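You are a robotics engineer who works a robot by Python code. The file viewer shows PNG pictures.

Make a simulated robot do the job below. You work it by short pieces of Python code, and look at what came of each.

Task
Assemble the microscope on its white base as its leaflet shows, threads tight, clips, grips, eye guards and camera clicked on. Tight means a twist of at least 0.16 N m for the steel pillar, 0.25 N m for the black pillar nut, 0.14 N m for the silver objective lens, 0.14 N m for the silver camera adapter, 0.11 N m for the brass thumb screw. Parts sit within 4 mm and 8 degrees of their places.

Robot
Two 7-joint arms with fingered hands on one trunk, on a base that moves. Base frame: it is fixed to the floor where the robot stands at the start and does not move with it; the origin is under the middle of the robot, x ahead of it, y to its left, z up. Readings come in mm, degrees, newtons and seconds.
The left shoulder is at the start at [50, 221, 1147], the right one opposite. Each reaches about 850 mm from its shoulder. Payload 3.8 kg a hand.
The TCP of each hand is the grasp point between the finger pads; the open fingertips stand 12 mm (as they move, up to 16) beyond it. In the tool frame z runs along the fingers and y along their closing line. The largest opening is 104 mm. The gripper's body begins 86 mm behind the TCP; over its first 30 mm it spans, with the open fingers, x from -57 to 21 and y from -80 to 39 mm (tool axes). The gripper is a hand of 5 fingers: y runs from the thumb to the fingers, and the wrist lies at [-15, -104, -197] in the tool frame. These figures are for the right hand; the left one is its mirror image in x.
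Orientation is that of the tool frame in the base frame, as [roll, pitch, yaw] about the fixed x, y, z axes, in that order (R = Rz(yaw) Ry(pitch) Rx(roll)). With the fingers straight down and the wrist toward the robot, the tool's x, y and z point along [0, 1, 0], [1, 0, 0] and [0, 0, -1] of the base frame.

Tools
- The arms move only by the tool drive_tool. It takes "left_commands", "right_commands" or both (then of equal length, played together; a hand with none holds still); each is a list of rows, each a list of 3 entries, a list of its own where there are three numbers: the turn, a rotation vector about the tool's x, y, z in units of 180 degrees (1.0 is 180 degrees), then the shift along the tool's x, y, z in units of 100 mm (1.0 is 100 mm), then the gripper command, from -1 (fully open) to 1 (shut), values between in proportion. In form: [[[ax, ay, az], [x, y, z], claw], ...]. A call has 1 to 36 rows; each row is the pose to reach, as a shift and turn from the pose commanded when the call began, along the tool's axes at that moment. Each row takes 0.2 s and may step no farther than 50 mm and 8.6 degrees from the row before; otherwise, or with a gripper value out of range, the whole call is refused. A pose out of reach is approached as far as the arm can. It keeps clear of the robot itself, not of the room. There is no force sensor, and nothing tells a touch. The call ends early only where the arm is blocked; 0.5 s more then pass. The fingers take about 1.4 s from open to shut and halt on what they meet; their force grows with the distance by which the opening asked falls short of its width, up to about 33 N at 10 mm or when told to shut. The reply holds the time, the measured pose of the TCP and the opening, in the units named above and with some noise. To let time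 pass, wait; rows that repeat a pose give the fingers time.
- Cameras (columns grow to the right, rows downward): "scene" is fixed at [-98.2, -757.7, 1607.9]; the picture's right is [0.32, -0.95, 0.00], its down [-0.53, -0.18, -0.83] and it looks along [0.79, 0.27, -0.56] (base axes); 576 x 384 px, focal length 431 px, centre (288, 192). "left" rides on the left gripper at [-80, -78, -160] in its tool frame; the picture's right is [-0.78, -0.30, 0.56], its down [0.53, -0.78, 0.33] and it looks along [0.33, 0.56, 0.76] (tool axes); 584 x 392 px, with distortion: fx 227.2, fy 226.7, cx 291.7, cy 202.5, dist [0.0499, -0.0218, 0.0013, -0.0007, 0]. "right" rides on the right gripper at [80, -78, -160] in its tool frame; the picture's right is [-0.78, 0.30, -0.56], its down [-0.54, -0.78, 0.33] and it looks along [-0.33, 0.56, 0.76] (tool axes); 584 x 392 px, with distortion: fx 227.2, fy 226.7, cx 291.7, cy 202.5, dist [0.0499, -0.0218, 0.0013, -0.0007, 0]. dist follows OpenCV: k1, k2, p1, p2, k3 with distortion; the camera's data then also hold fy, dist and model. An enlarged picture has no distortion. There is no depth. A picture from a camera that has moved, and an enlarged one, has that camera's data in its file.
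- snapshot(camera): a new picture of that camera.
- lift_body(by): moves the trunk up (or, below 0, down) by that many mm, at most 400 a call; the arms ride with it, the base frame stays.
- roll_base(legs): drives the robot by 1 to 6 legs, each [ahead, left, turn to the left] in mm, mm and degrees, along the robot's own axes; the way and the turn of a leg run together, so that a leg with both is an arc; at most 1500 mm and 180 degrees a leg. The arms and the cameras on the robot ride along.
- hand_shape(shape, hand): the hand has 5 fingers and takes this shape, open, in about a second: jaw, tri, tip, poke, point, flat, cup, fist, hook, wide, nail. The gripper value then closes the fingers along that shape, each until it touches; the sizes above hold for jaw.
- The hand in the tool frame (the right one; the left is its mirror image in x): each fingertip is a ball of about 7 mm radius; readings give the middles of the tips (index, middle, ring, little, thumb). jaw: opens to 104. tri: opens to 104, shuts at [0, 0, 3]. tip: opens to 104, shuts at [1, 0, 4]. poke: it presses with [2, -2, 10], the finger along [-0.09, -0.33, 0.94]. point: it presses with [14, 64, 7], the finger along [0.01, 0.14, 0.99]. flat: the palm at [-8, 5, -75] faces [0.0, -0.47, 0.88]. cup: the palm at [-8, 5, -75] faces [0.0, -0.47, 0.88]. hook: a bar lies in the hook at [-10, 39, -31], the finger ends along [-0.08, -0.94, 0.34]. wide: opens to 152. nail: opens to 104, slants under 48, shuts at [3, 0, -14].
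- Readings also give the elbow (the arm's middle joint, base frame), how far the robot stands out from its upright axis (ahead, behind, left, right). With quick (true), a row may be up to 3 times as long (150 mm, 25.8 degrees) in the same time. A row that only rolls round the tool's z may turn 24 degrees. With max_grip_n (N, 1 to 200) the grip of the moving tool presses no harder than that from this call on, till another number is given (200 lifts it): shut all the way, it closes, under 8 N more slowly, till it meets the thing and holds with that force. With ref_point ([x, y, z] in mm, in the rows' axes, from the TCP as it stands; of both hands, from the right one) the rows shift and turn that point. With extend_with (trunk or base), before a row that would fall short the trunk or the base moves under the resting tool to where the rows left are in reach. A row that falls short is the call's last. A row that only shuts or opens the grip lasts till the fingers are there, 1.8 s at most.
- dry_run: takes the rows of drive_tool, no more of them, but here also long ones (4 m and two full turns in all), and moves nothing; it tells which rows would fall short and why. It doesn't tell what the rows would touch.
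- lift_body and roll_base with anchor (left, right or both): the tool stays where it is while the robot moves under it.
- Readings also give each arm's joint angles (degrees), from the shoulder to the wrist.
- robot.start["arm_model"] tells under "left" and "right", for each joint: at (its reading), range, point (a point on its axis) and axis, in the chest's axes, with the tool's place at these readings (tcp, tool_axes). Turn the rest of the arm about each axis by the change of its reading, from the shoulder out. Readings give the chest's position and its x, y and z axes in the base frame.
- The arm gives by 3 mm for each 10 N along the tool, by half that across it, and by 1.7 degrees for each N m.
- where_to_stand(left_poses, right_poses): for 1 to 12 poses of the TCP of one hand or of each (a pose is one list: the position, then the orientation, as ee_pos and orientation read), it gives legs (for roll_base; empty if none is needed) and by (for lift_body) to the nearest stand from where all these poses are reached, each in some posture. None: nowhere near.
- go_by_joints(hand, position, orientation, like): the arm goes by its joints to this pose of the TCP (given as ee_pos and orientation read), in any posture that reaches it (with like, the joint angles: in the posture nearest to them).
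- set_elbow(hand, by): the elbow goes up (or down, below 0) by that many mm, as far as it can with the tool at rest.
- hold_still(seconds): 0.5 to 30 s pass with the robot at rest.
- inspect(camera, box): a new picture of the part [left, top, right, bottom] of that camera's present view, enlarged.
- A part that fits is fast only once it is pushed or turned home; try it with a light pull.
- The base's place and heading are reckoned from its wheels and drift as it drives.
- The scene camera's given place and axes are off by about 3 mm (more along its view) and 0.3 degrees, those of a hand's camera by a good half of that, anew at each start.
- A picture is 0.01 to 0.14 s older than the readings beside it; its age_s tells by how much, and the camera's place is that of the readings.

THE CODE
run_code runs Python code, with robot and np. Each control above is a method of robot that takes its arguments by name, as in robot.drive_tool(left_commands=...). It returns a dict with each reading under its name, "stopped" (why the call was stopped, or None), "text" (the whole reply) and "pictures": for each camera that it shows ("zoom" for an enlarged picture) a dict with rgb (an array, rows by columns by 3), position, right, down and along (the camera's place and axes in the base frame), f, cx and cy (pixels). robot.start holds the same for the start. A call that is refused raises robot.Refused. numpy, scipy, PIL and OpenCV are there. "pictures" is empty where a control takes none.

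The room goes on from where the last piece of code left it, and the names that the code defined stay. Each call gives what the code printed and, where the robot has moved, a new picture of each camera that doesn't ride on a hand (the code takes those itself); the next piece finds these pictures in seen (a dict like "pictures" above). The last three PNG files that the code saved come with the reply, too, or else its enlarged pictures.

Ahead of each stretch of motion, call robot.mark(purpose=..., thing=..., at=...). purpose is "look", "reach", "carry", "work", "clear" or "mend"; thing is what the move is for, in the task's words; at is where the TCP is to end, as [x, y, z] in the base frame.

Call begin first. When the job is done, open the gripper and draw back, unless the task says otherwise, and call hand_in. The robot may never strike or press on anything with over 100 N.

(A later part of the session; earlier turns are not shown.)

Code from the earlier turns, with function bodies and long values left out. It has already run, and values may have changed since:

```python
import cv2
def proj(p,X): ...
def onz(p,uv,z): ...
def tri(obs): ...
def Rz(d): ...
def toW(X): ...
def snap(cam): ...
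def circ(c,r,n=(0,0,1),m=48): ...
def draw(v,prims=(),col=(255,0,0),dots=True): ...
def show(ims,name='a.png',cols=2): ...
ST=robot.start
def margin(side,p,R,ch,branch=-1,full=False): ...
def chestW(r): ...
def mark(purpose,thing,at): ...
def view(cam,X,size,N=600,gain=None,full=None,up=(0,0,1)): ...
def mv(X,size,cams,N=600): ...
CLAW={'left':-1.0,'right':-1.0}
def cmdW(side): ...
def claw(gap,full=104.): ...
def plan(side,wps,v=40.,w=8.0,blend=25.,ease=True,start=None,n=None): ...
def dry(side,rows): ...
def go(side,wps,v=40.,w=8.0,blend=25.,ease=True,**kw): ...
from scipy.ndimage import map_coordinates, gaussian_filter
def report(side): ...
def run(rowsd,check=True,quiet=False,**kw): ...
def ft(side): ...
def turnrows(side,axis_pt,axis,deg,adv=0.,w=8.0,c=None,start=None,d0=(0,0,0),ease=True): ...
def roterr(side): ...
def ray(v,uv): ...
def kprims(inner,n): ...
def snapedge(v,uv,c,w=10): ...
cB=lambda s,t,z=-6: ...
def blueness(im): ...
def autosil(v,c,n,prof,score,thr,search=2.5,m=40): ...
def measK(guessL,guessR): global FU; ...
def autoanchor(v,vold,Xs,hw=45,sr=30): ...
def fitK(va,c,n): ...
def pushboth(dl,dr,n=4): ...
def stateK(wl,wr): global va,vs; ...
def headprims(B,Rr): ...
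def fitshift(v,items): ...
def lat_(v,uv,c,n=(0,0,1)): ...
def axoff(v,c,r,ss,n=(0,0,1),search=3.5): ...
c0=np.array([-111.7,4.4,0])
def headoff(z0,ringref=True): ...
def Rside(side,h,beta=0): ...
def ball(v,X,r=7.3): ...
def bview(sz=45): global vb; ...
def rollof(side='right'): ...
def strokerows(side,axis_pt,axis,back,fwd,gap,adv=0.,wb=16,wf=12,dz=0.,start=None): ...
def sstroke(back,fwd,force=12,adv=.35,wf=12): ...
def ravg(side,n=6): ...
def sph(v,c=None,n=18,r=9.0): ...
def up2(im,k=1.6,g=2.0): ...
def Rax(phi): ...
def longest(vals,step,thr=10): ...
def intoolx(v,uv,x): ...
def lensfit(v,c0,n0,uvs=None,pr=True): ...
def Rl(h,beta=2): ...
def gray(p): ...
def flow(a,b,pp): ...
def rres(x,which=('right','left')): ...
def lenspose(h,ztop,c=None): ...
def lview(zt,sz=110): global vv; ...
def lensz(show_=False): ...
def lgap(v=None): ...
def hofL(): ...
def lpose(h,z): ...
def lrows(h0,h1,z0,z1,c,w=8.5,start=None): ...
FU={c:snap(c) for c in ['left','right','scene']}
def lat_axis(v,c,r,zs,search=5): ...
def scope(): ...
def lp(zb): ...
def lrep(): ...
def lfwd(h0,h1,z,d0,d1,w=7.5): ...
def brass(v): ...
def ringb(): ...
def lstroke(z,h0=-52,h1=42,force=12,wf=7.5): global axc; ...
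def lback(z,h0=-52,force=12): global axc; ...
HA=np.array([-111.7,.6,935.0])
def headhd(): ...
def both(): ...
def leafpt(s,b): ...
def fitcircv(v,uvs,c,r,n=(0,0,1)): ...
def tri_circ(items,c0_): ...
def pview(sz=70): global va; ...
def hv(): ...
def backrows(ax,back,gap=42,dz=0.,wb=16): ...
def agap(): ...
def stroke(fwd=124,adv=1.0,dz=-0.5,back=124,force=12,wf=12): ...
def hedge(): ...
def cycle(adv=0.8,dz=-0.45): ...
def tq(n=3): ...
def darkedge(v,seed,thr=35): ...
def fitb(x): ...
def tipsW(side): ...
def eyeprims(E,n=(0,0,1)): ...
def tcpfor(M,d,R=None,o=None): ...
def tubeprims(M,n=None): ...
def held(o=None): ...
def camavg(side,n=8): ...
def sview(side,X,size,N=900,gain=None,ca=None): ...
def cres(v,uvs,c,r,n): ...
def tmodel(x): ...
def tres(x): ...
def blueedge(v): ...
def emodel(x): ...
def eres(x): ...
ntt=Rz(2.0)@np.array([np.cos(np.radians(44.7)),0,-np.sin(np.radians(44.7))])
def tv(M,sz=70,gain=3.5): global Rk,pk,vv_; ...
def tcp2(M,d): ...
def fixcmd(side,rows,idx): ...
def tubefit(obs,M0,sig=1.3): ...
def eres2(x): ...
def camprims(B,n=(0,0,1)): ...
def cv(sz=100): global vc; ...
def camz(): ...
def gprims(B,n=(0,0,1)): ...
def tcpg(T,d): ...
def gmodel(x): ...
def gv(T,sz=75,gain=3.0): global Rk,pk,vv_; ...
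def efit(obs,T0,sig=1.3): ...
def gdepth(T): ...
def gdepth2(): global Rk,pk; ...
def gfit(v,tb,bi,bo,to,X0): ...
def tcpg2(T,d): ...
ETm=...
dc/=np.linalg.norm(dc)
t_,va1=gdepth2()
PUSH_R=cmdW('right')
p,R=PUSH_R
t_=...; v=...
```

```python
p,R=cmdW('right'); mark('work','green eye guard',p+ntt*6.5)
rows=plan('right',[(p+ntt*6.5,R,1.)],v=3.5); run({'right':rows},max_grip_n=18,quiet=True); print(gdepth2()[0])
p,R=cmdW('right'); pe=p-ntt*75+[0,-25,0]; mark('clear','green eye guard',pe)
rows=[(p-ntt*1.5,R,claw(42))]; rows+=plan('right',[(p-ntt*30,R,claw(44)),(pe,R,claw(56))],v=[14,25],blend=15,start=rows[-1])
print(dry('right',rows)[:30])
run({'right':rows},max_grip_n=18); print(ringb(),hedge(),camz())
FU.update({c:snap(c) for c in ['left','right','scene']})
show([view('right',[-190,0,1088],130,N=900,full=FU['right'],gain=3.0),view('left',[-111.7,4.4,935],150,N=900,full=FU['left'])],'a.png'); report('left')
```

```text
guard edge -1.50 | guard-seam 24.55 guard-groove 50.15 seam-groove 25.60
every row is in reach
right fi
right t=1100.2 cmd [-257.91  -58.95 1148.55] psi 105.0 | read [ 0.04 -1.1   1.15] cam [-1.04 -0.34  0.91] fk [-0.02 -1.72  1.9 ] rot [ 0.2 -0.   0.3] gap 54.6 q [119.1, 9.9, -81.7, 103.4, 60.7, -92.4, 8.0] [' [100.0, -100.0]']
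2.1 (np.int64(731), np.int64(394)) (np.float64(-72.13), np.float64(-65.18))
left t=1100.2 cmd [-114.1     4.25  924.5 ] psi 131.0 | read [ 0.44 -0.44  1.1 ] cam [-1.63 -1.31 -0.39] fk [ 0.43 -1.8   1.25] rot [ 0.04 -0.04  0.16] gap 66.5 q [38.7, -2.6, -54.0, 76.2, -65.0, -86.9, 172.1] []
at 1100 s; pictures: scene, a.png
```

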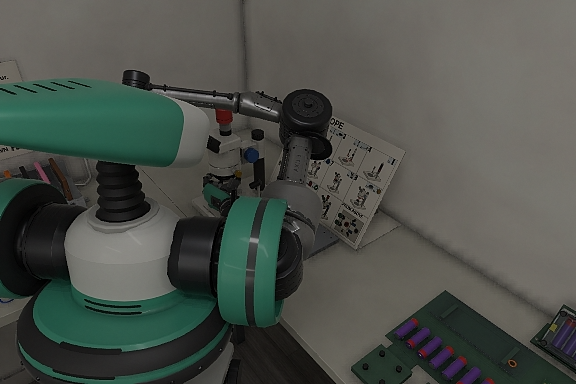

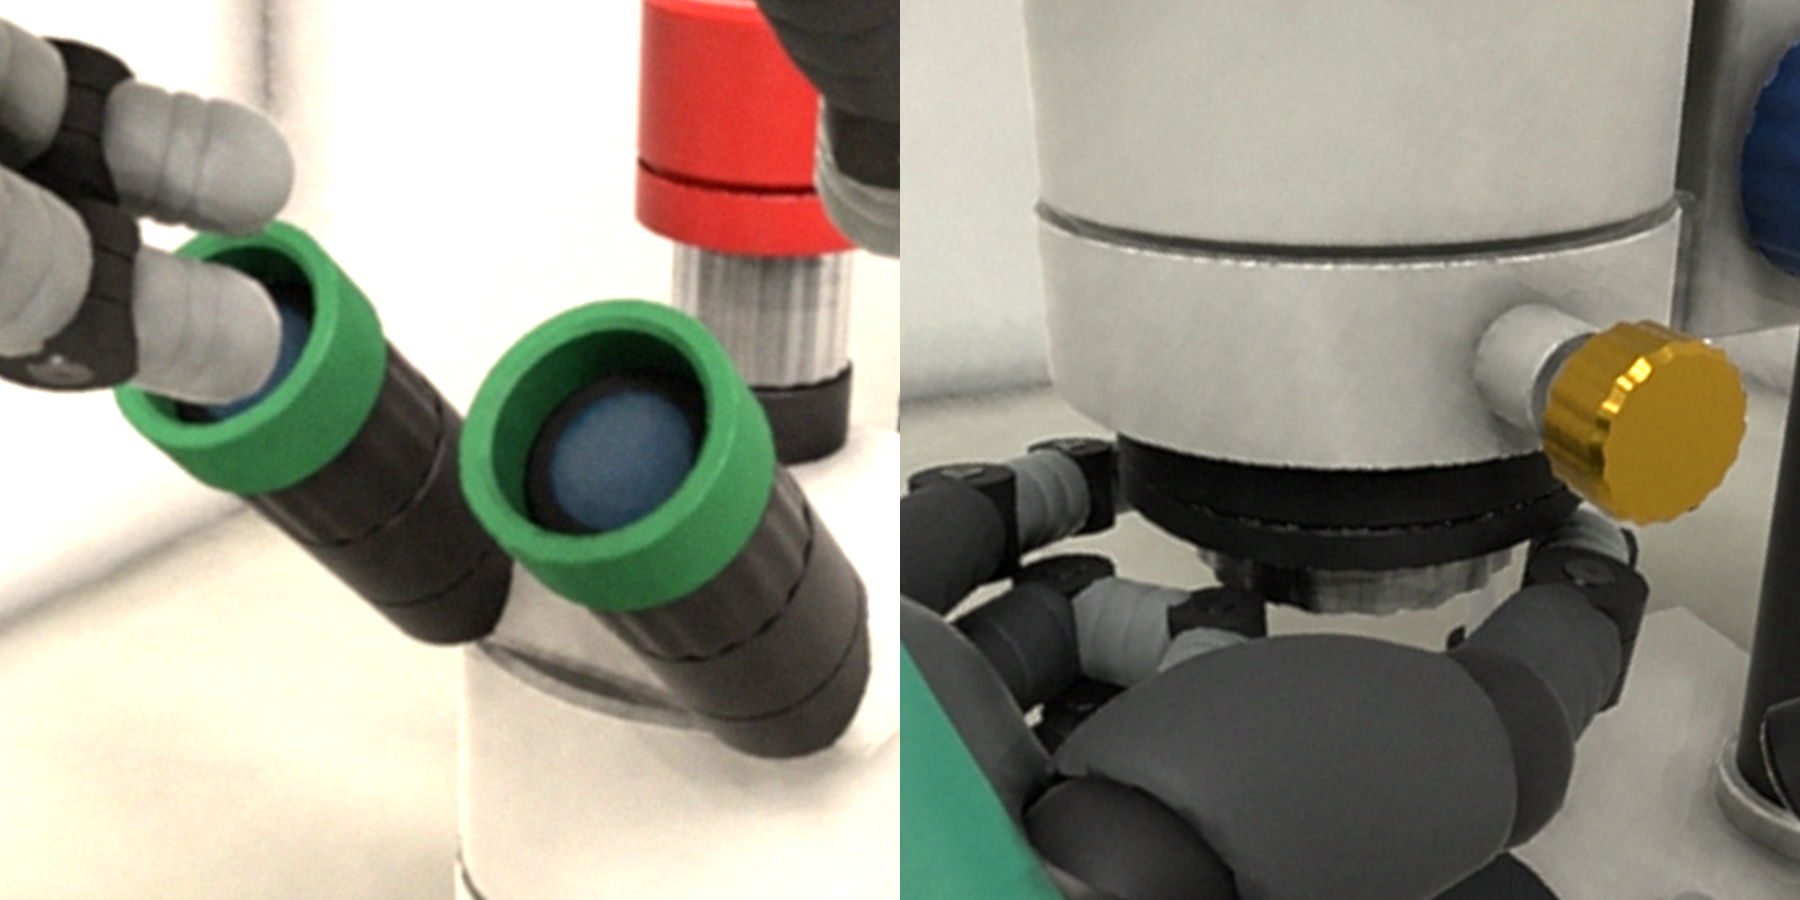

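```python
v4=view('right',[-188,-2,1086],120,N=1400,full=FU['right'],gain=3.5); im4=cv2.GaussianBlur(v4['rgb'].astype(float),(0,0),1.5)
def scan4(T,n,r,ss,img,ang=(-30,31)):
    d=v4['position']-T; d-=n*(d@n); d/=np.linalg.norm(d); e=np.cross(n,d)
    return np.array([map_coordinates(img,(proj(v4,np.array([T+n*s_+r*(np.cos(t)*d+np.sin(t)*e) for t in np.radians(np.arange(*ang,2.5))]))-.5).T[::-1],order=1).mean() for s_ in ss])
show([draw(v4,sum([gprims(ETm[k]+ntt*6,-ntt)+[circ(ETm[k]+ntt*30.2,16.8,ntt),circ(ETm[k]+ntt*54.4,17,ntt)] for k in 'LR'],[]))],'a.png')
for k in 'LR':
    T=ETm[k]; n=ntt
    ss=np.arange(-2,14,.05); g=scan4(T,n,18.8,ss,im4[...,1]-im4[...,0]); sg=ss[np.argmin(np.gradient(g))]
    ss=np.arange(46,62,.05); g=scan4(T,n,17,ss,im4.mean(2)); g=g-cv2.GaussianBlur(g[None],(0,0),30)[0]; sv=ss[np.argmin(g)]
    ss=np.arange(sv-32,sv-19,.05); g=scan4(T,n,16.8,ss,im4.mean(2)); g=g-cv2.GaussianBlur(g[None],(0,0),40)[0]; sk=ss[np.argmin(g)]
    print(k,sg.round(2),(sk-sg).round(2),(sv-sk).round(2),((sk-sg)/(sv-sk)*24.2).round(2))
```

```text
L 5.75 22.65 25.5 21.5
R 5.85 23.15 25.15 22.28
at 1100 s; pictures: a.png
```

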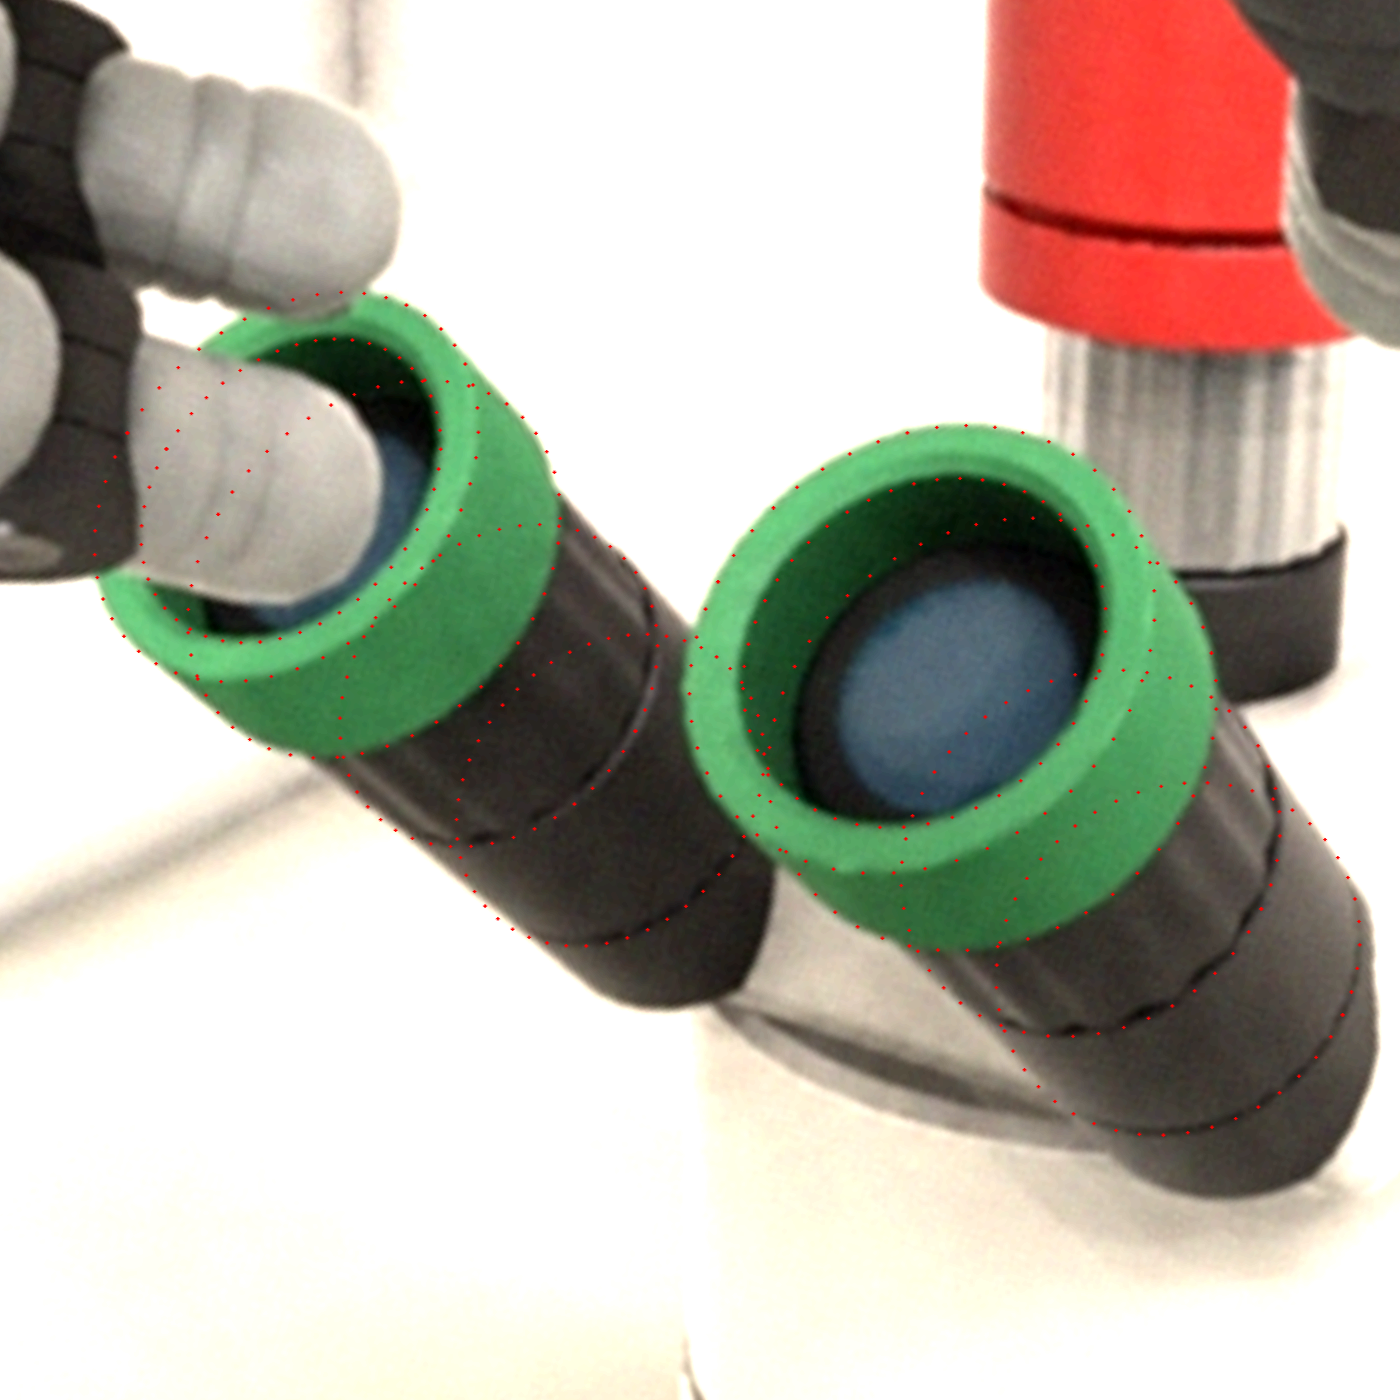

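```python
pl,RL=cmdW('left'); pl=pl+[0,0,0.7]; mark('work','focus arm (square it to the base)',pl+[0,2.5,0])
run({'left':[(pl,RL,CLAW['left']),(pl,RL,1.0)]},max_grip_n=12); print(ft('left'),ringb(),hedge())
if ringb()<3.6:
    rows=turnrows('left',[7.5,4.5,925],[0,0,1],-1.2,w=0.5)
    run({'left':rows},max_grip_n=12); print(ft('left'),ringb(),hedge(),roterr('left')[:,2])
v=hv(); show([draw(v,headprims(c0+[0,0,934.5],Rz(180.1)))],'b.png')
```

```text
left t=1101.7 cmd [-114.1     4.25  925.2 ] psi 131.0 | read [ 0.44 -0.08  0.9 ] cam [-1.54 -0.92 -0.63] fk [ 0.35 -1.23  1.15] rot [-0.01 -0.07  0.17] gap 48.4 q [38.7, -2.6, -53.9, 76.3, -65.0, -86.9, 172.0] [' [260.0, -10.0]']
[ -0.4  27.6   4.    8.2  -4.3 -49.4  24.8  -7.5 -56.6  -0.7 -35.1   3.9] 2.1 (np.int64(731), np.int64(394))
left t=1102.7 cmd [-114.08    6.8   925.2 ] psi 129.8 | read [-0.92 -0.04  0.7 ] cam [-1.34 -1.13  0.11] fk [-0.43 -1.66  0.85] rot [-0.09 -0.1   0.02] gap 45.0 q [38.3, -1.4, -53.8, 77.7, -64.4, -85.6, 171.7] [' [260.0, -10.0]']
[  0.2  26.3   3.7   8.2  -3.  -57.2  24.8  -6.8 -63.9   0.4 -35.7   3.1] 3.8 (np.int64(715), np.int64(384)) [-0.04  0.07  0.05]
at 1103 s; pictures: scene, b.png
```

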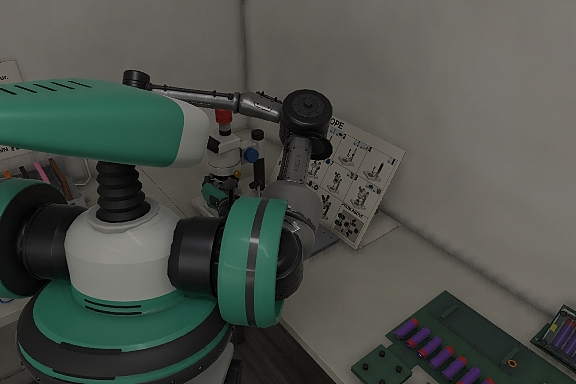

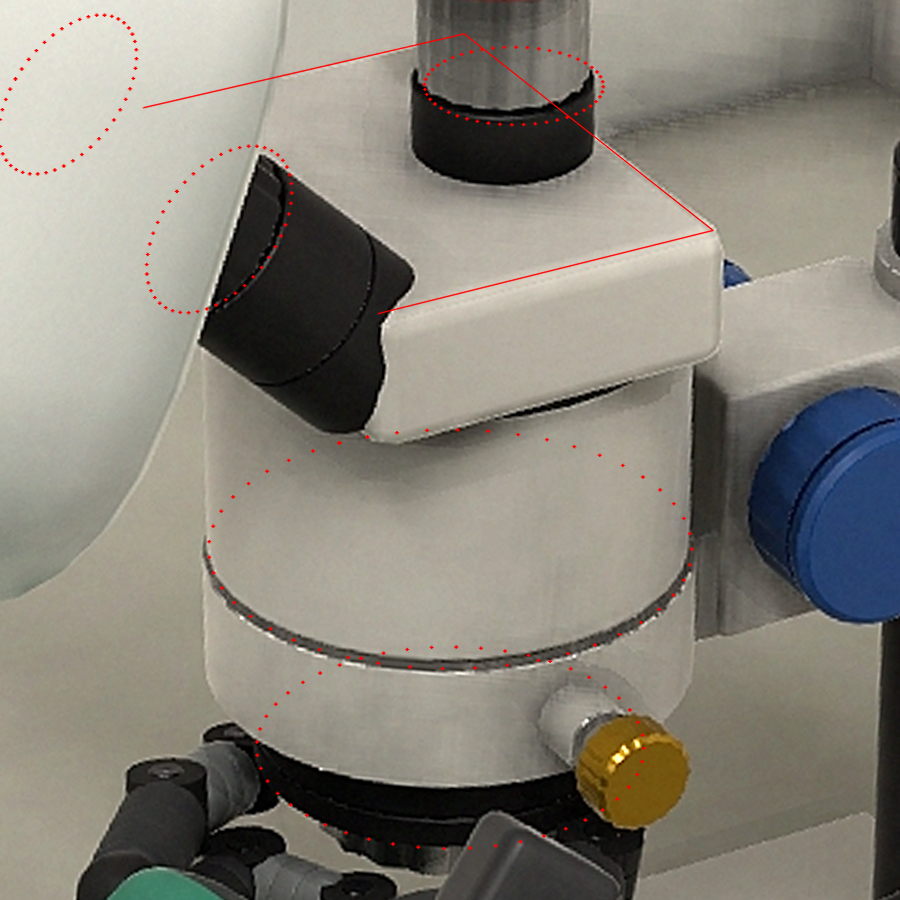

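```python
pl,RL=cmdW('left')
r0=[(pl+[0,0,-0.7],RL,claw(70))]
best_=None
for back,dh in [(110,0),(110,-10),(110,10),(100,0),(90,0)]:
    pe=pl-RL[:,2]*back+[0,0,-2]
    rows=r0+plan('left',[(pl-RL[:,2]*45+[0,0,-2.5],RL,claw(72)),(pe,Rz(dh)@RL,claw(72))],v=[13,24],blend=10,start=r0[-1])
    t=dry('left',rows); print(back,dh,pe.round(),t[:120].replace('\n',' '))
```

```text
110 0 [-199.  -64.  927.] every row is in reach left fingertips at the last pose, as now bent (base frame): [[771.0, -208.0, 928.0], [713.0, -245.
110 -10 [-199.  -64.  927.] every row is in reach left fingertips at the last pose, as now bent (base frame): [[776.0, -209.0, 928.0], [713.0, -235.
110 10 [-199.  -64.  927.] every row is in reach left fingertips at the last pose, as now bent (base frame): [[766.0, -209.0, 928.0], [716.0, -255.
100 0 [-191.  -57.  927.] every row is in reach left fingertips at the last pose, as now bent (base frame): [[781.0, -207.0, 927.0], [723.0, -244.
90 0 [-183.  -51.  926.] every row is in reach left fingertips at the last pose, as now bent (base frame): [[791.0, -206.0, 927.0], [733.0, -243.
at 1103 s; pictures: scene
```

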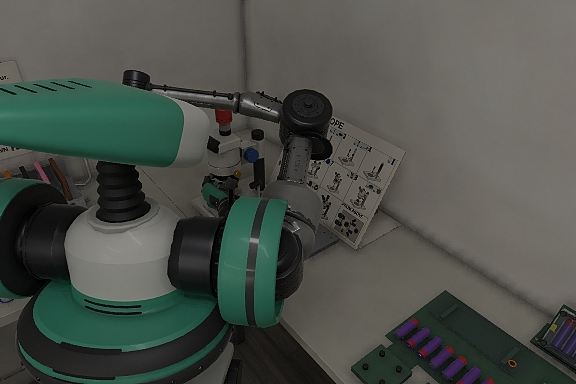

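```python
print('elbow',toW(np.array(ST['left_elbow'])))
pe=pl-RL[:,2]*130+[0,0,2]
rows=r0+plan('left',[(pl-RL[:,2]*55+[0,0,-3],RL,claw(72)),(pe,RL,claw(72))],v=[13,24],blend=10,start=r0[-1])
print(dry('left',rows)[:40])
mark('clear','silver objective lens',pe)
run({'left':rows},max_grip_n=12); print('elbow',toW(np.array(ST['left_elbow'])),ringb(),hedge(),camz())
FU.update({c:snap(c) for c in ['left','right','scene']})
show([view('scene',[-70,0,965],400,N=1000,full=FU['scene']),view('left',[-70,0,930],330,N=1000,full=FU['left'])],'a.png')
show([view('right',[-110,0,1010],380,N=1100,full=FU['right'])],'b.png')
```

```text
elbow [-524.82 -166.13  905.8 ]
every row is in reach
left fingertips at
left t=1106.0 cmd [-213.9   -76.37  931.74] psi 129.8 | read [-0.49  0.36 -0.54] cam [-1.97  1.5   0.83] fk [0.08 2.49 0.95] rot [-0.09 -0.07 -0.1 ] gap 71.2 q [24.2, 8.2, -61.6, 103.9, -71.4, -97.3, 165.1] [' [350.0, -20.0]']
elbow [-607.03 -177.72  874.6 ] 3.5 (np.int64(717), np.int64(386)) (np.float64(-71.64), np.float64(-64.65))
at 1106 s; pictures: scene, a.png, b.png
```

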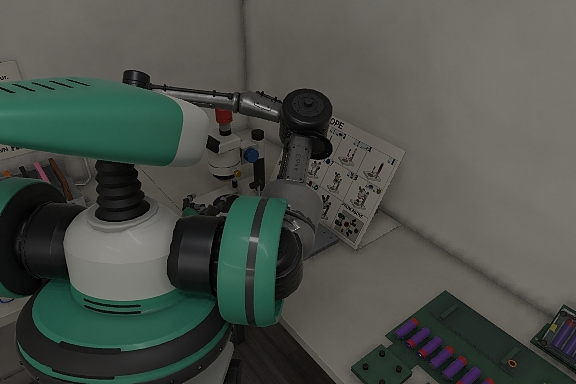

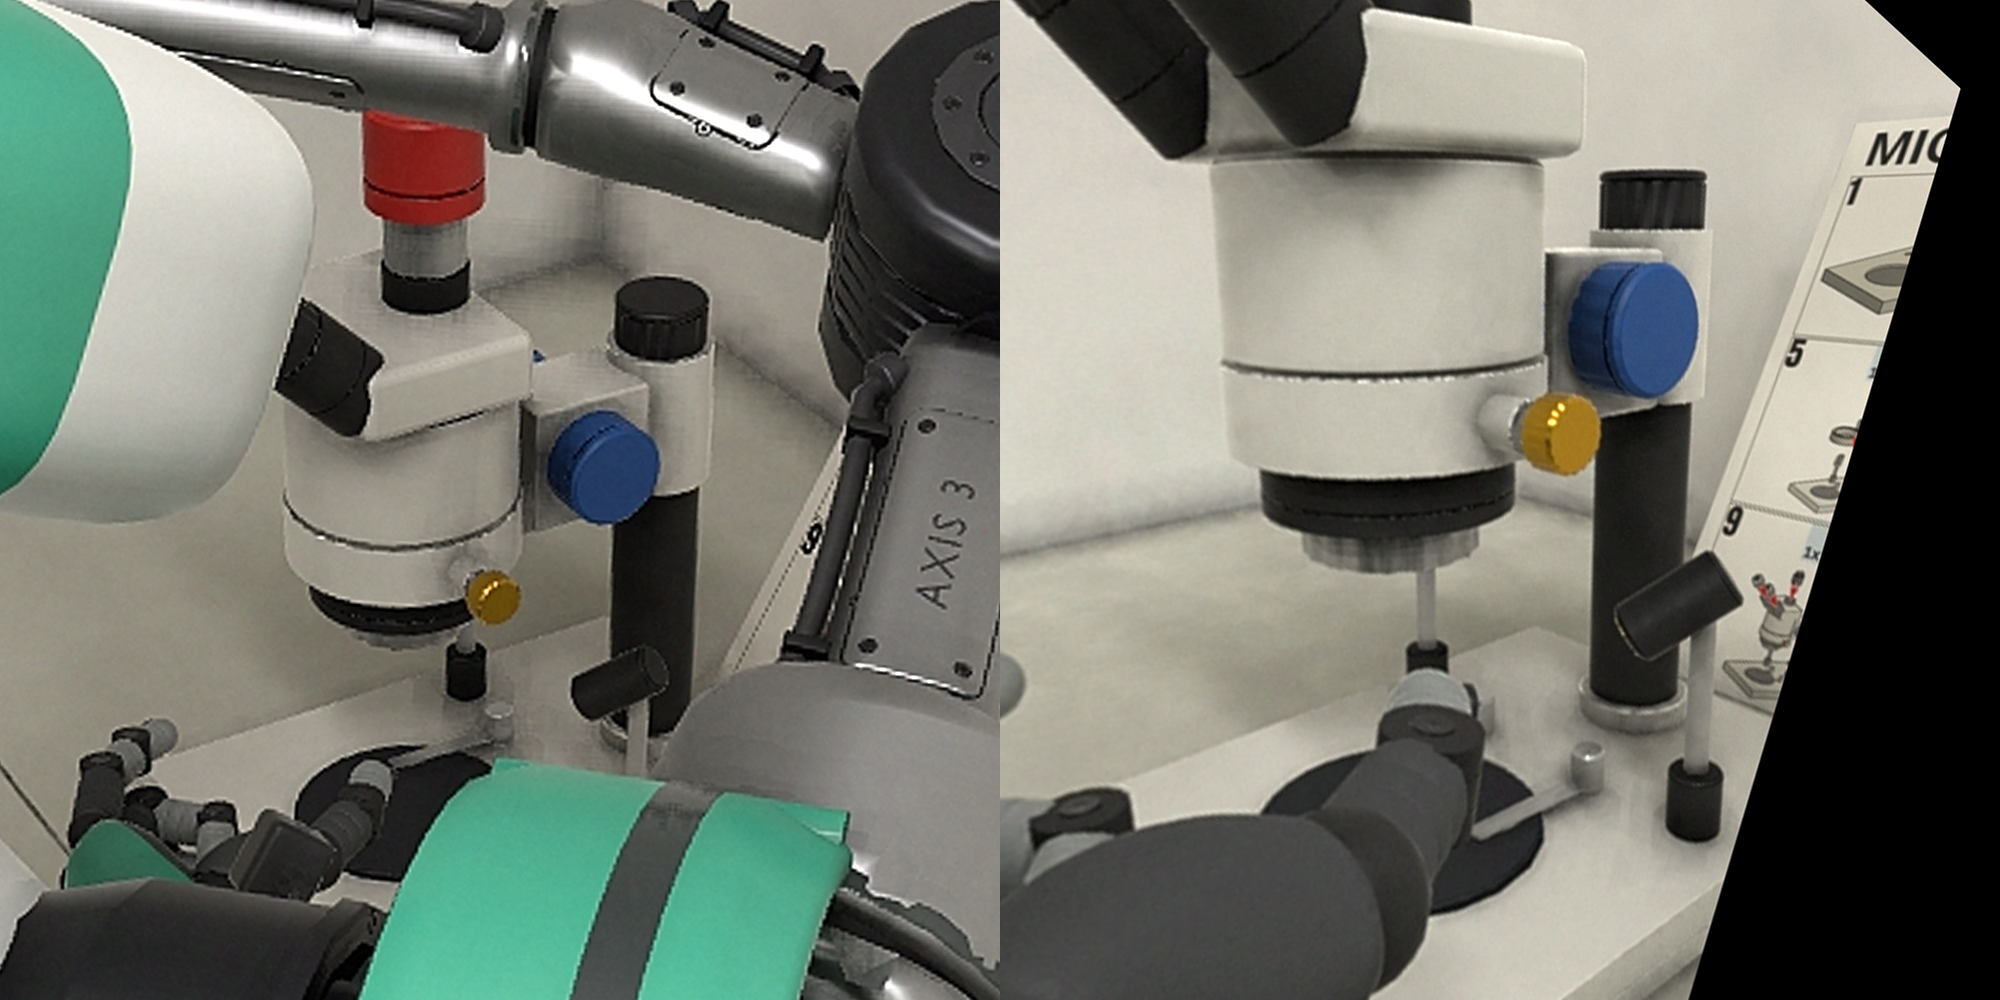

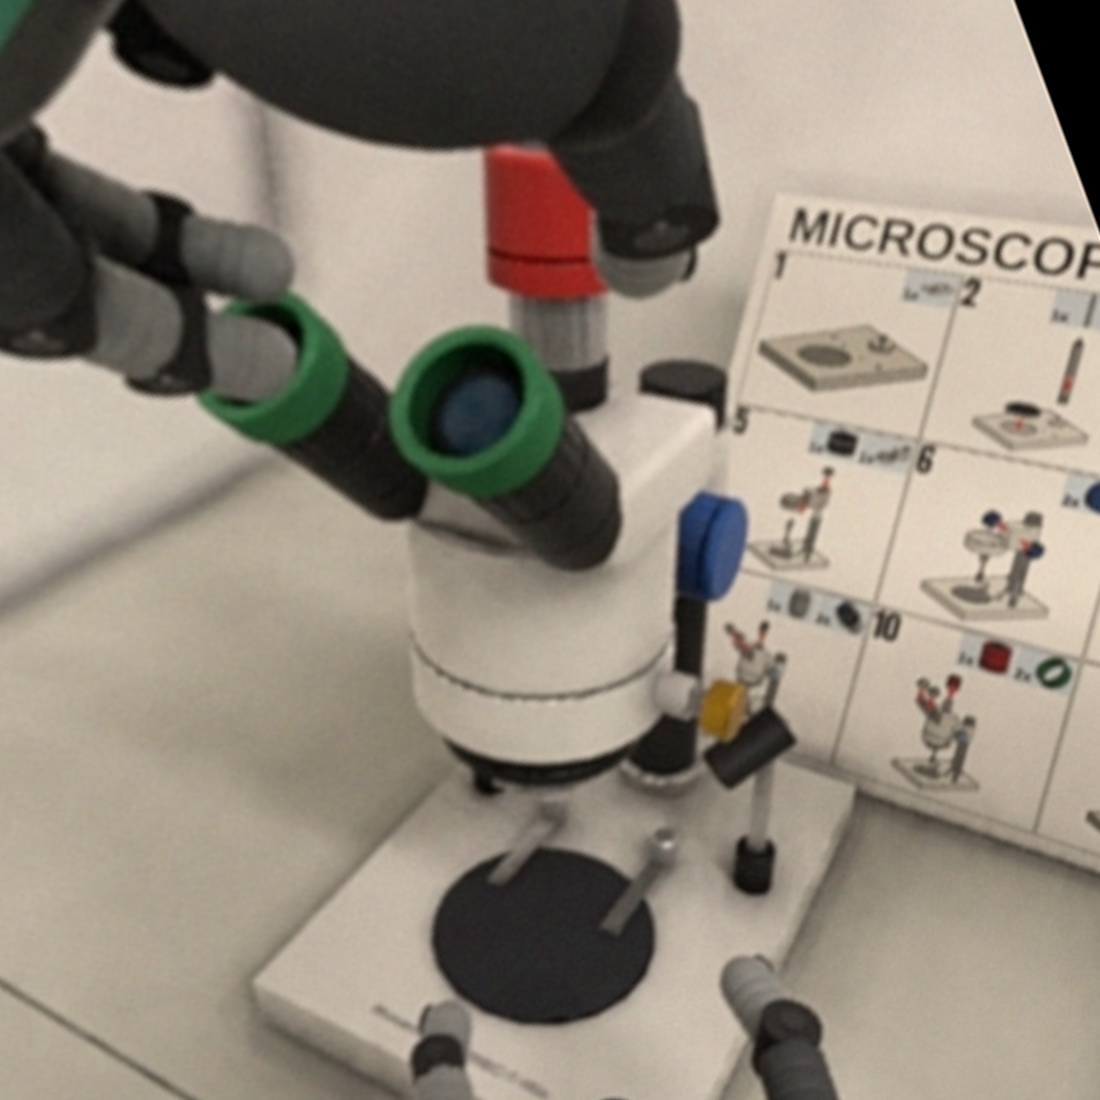

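```python
a_=view('left',[-111.7,3.5,940],130,N=900,full=FU['left']); b_=view('right',[130,-200,930],460,N=900,full=FU['right'])
c_=view('scene',[110,-250,900],330,N=900,full=FU['scene']); d_=view('scene',[100,-560,820],560,N=900,full=FU['scene'])
show([a_,b_],'a.png'); show([c_,d_],'b.png')
print(lgap(view('left',HA+[0,0,-8],80,N=800))[:2])
```

```text
(np.float64(13.55), np.float64(936.7))
at 1106 s; pictures: a.png, b.png
```

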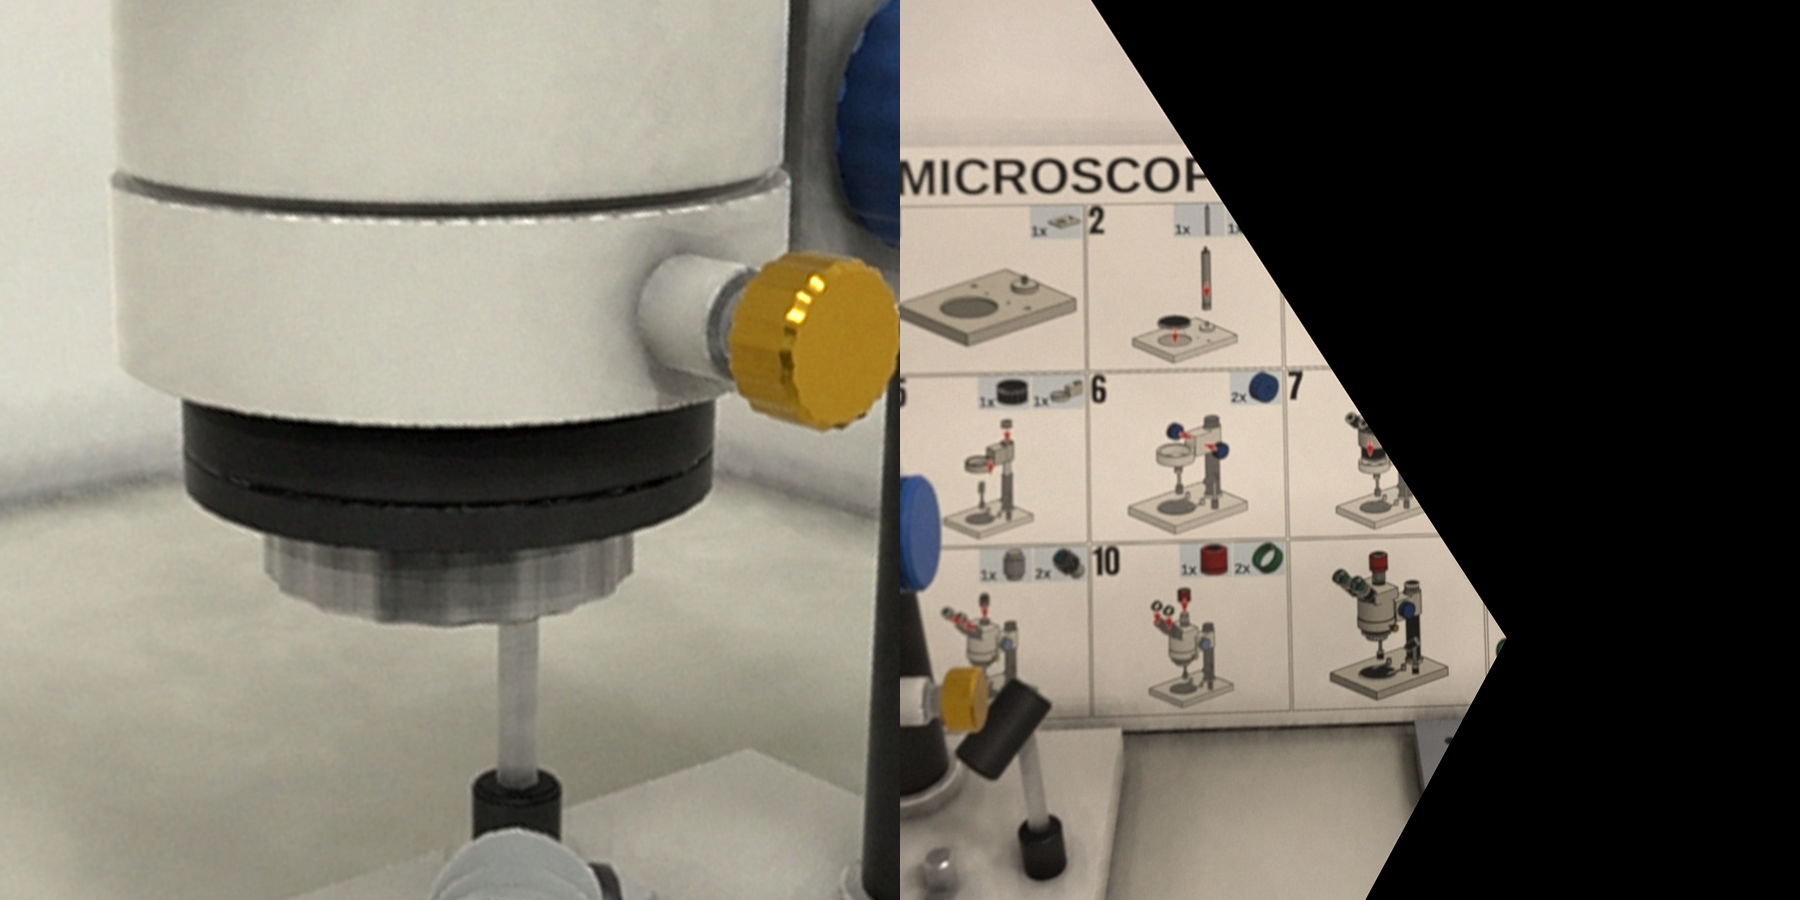

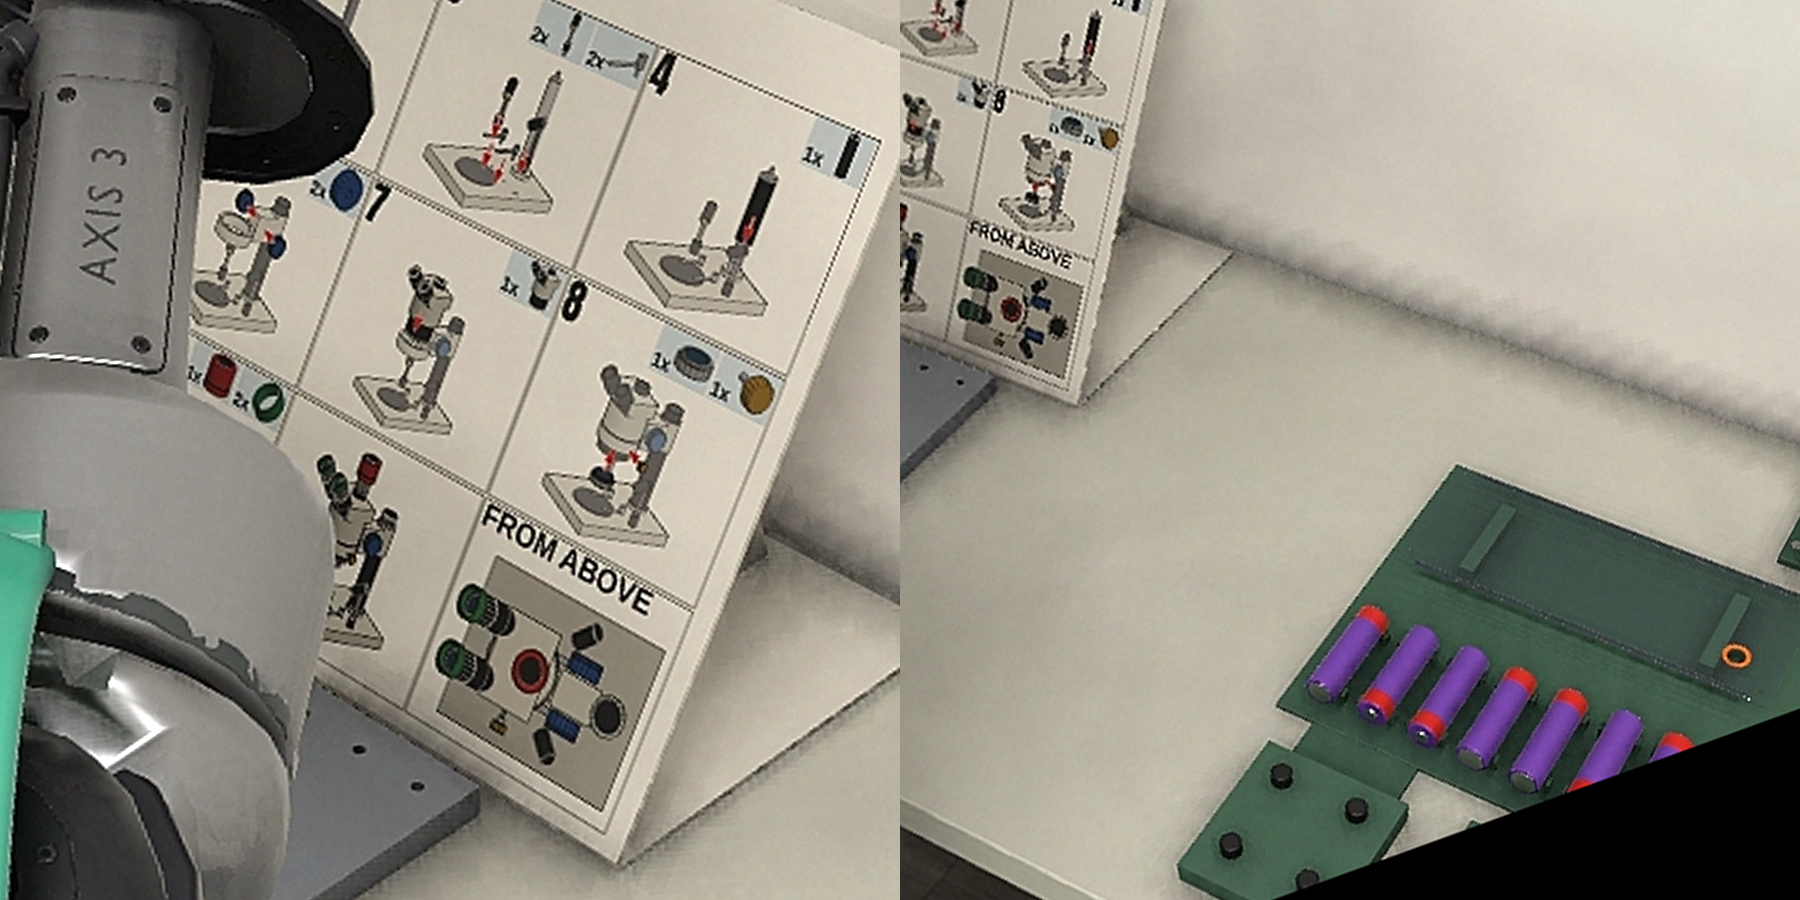

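```python
vl=mv([-48,-60,905],70,['scene','left','right'],N=600)+[view('right',[-85,4,825],150,N=600,full=FU['right']),view('scene',[72,-335,850],110,N=600,full=FU['scene']),view('left',[-45,10,850],190,N=600,full=FU['left'])]
show(vl,'a.png',cols=3)
```

```text
at 1106 s; pictures: a.png
```

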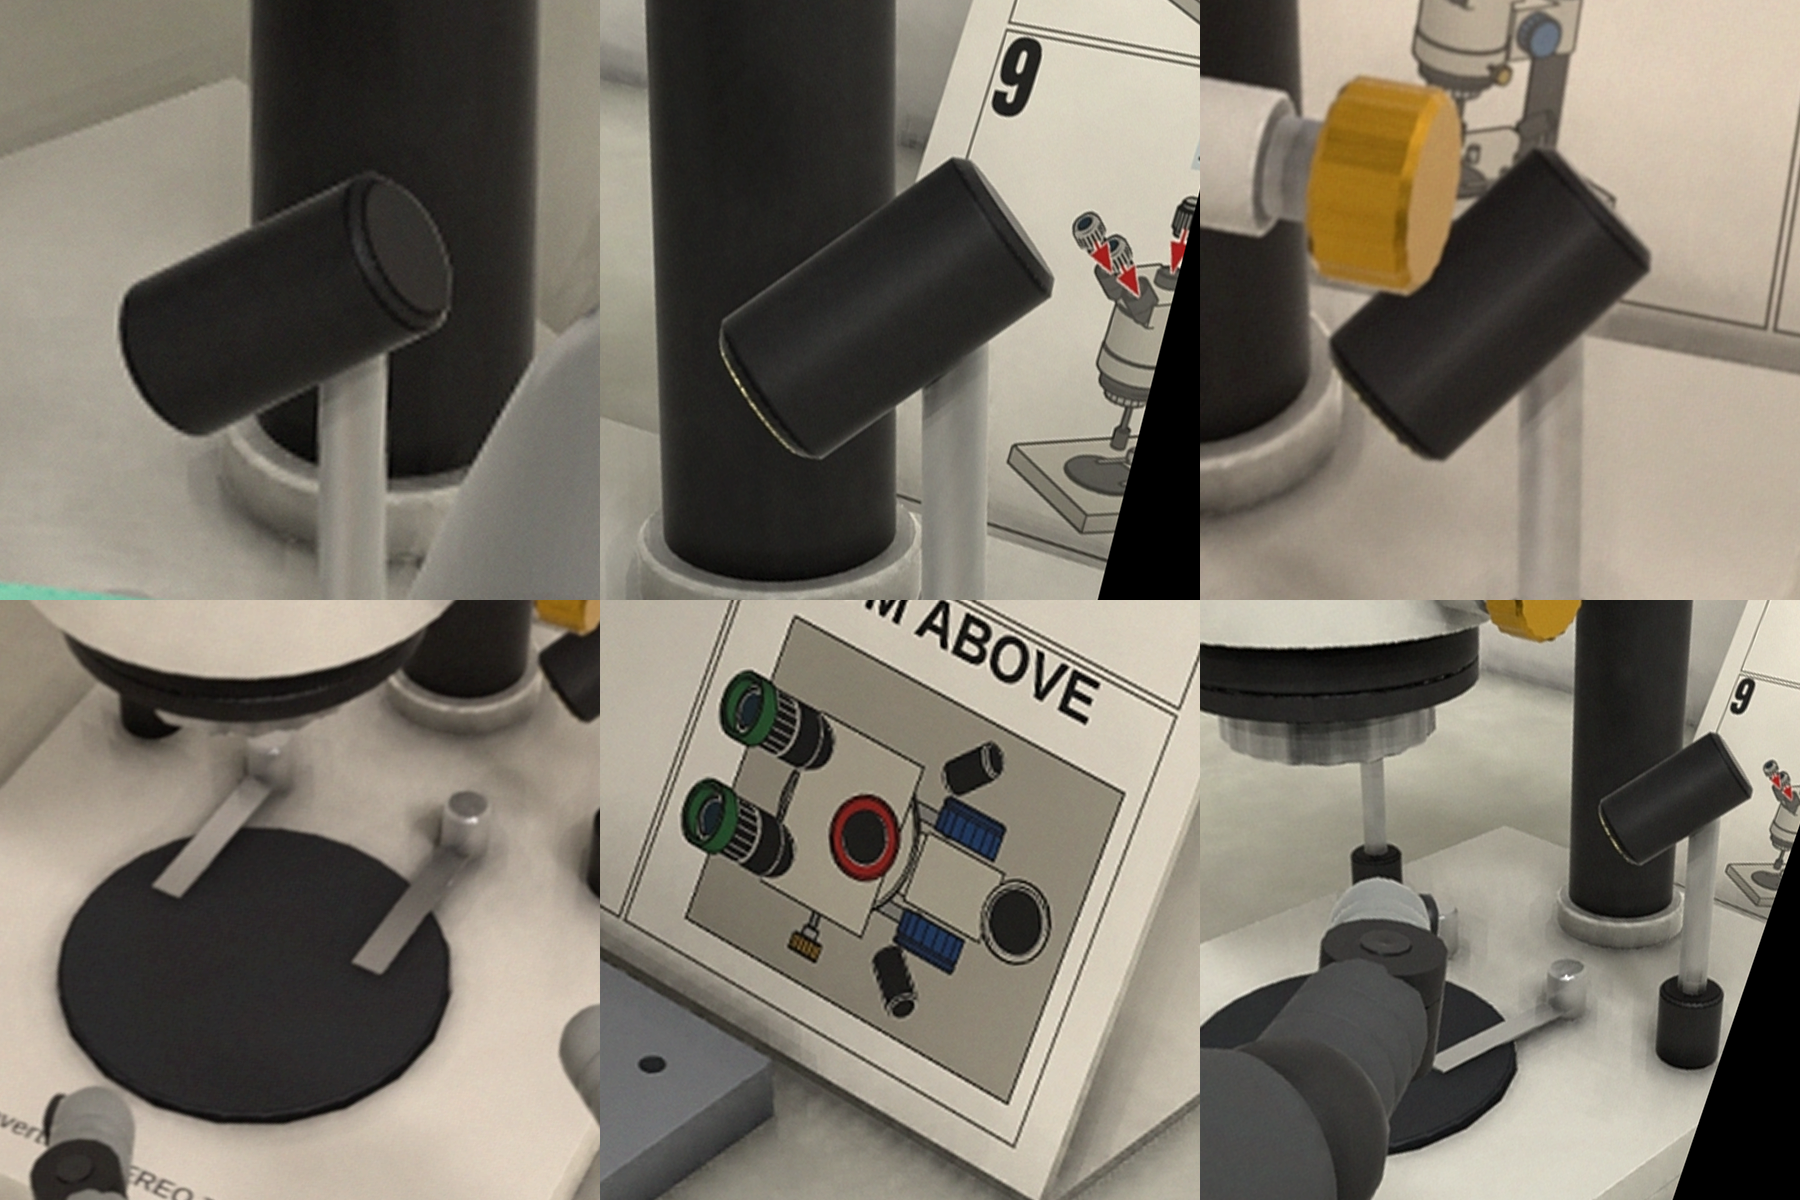

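```python
def planeN(v,u1,u2):
    _,d1=ray(v,u1); _,d2=ray(v,u2); n=np.cross(d1,d2); return n/np.linalg.norm(n)
Ns=[planeN(vl[0],(402,250),(168,360)),planeN(vl[1],(405,222),(168,392)),planeN(vl[2],(398,208),(186,402))]
u=np.linalg.svd(np.array(Ns))[2][-1]; u=u if u[2]<0 else -u; print('lamp heading',np.degrees(np.arctan2(u[1],u[0])).round(1),'pitch',np.degrees(np.arcsin(u[2])).round(1))
Xb,r1=tri([(vl[0],(402,250)),(vl[1],(405,222)),(vl[2],(398,208))]); Xf,r2=tri([(vl[0],(168,360)),(vl[1],(168,392)),(vl[2],(186,402))]); print(Xb,Xf,r1,r2,np.degrees(np.arctan2(*(Xf-Xb)[1::-1])))
# the leaflet: affine map from the base's corners
v=vl[4]; cs=np.float32([(195,17),(523,194),(409,503),(87,317)]); Hh=cv2.getPerspectiveTransform(cs,np.float32([(0,0),(250,0),(250,190),(0,190)]))
P_=cv2.perspectiveTransform(np.float32([[(300,404),(288,352),(388,158),(350,184),(265,237),(416,321),(229,244),(302,232)]]),Hh)[0]; print(P_.round(1))
for a,b in [((252,196),(168,290)),((440,268),(368,368))]:
    A_=onz(vl[3],a,825); B_=onz(vl[3],b,824); print('clip',A_.round(),B_.round(),np.degrees(np.arctan2(*(B_-A_)[1::-1])).round(1))
```

```text
lamp heading 132.7 pitch -35.5
[-39.89 -69.3  914.34] [-59.28 -49.34 894.97] [0.18 0.16 0.28] [0.3  0.44 0.72] 134.18195481484466
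[[158.9 171.4]
 [139.2 148. ]
 [157.7  19. ]
 [139.6  43.2]
 [ 97.6  95.1]
 [212.7  94.9]
 [ 75.9 109.2]
 [120.1  81.7]]
clip [-57.  33. 825.] [-97.  35. 824.] 177.1
clip [-58. -22. 825.] [-97. -21. 824.] 179.0
at 1106 s; pictures: none, as the robot has not moved
```

```python
p,R=cmdW('right'); pl,RL=cmdW('left')
rr=plan('right',[(p+[-15,-45,40],R,-1.0)],v=14); rl=plan('left',[(pl-RL[:,2]*35+[0,0,6],RL,-1.0)],v=10,n=len(rr))
print(dry('right',rr)[:30],dry('left',rl)[:30],[int(margin('right',r_[0],r_[1],chestW(ST))) for r_ in rr])
mark('clear','microscope',rr[-1][0])
run({'left':rl,'right':rr}); print(ringb(),hedge())
FU.update({c:snap(c) for c in ['left','right','scene']})
show([view('right',[-120,0,1000],400,N=950,full=FU['right']),view('scene',[-70,0,975],400,N=950,full=FU['scene'])],'a.png')
```

```text
every row is in reach
right fi every row is in reach
left fin [21, 20, 21, 23, 25, 25]
left t=1107.7 cmd [-240.77  -98.76  938.96] psi 129.8 | read [-0.65 -1.68 -0.06] cam [-2.01  0.04  0.33] fk [-0.36  0.9   1.85] rot [-0.08 -0.03 -0.01] gap 98.7 q [20.7, 9.8, -64.0, 110.1, -74.9, -100.3, 162.6] [' [340.0, -30.0]']
right t=1107.7 cmd [-272.91 -103.95 1188.55] psi 105.0 | read [-0.35  0.44  0.25] cam [0.07 0.16 1.39] fk [-0.38  1.34  0.4 ] rot [0.2  0.03 0.29] gap 102.5 q [122.1, 12.8, -76.0, 109.2, 66.1, -98.4, 9.0] [' [100.0, -110.0]']
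3.4 (np.int64(716), np.int64(386))
at 1108 s; pictures: scene, a.png
```

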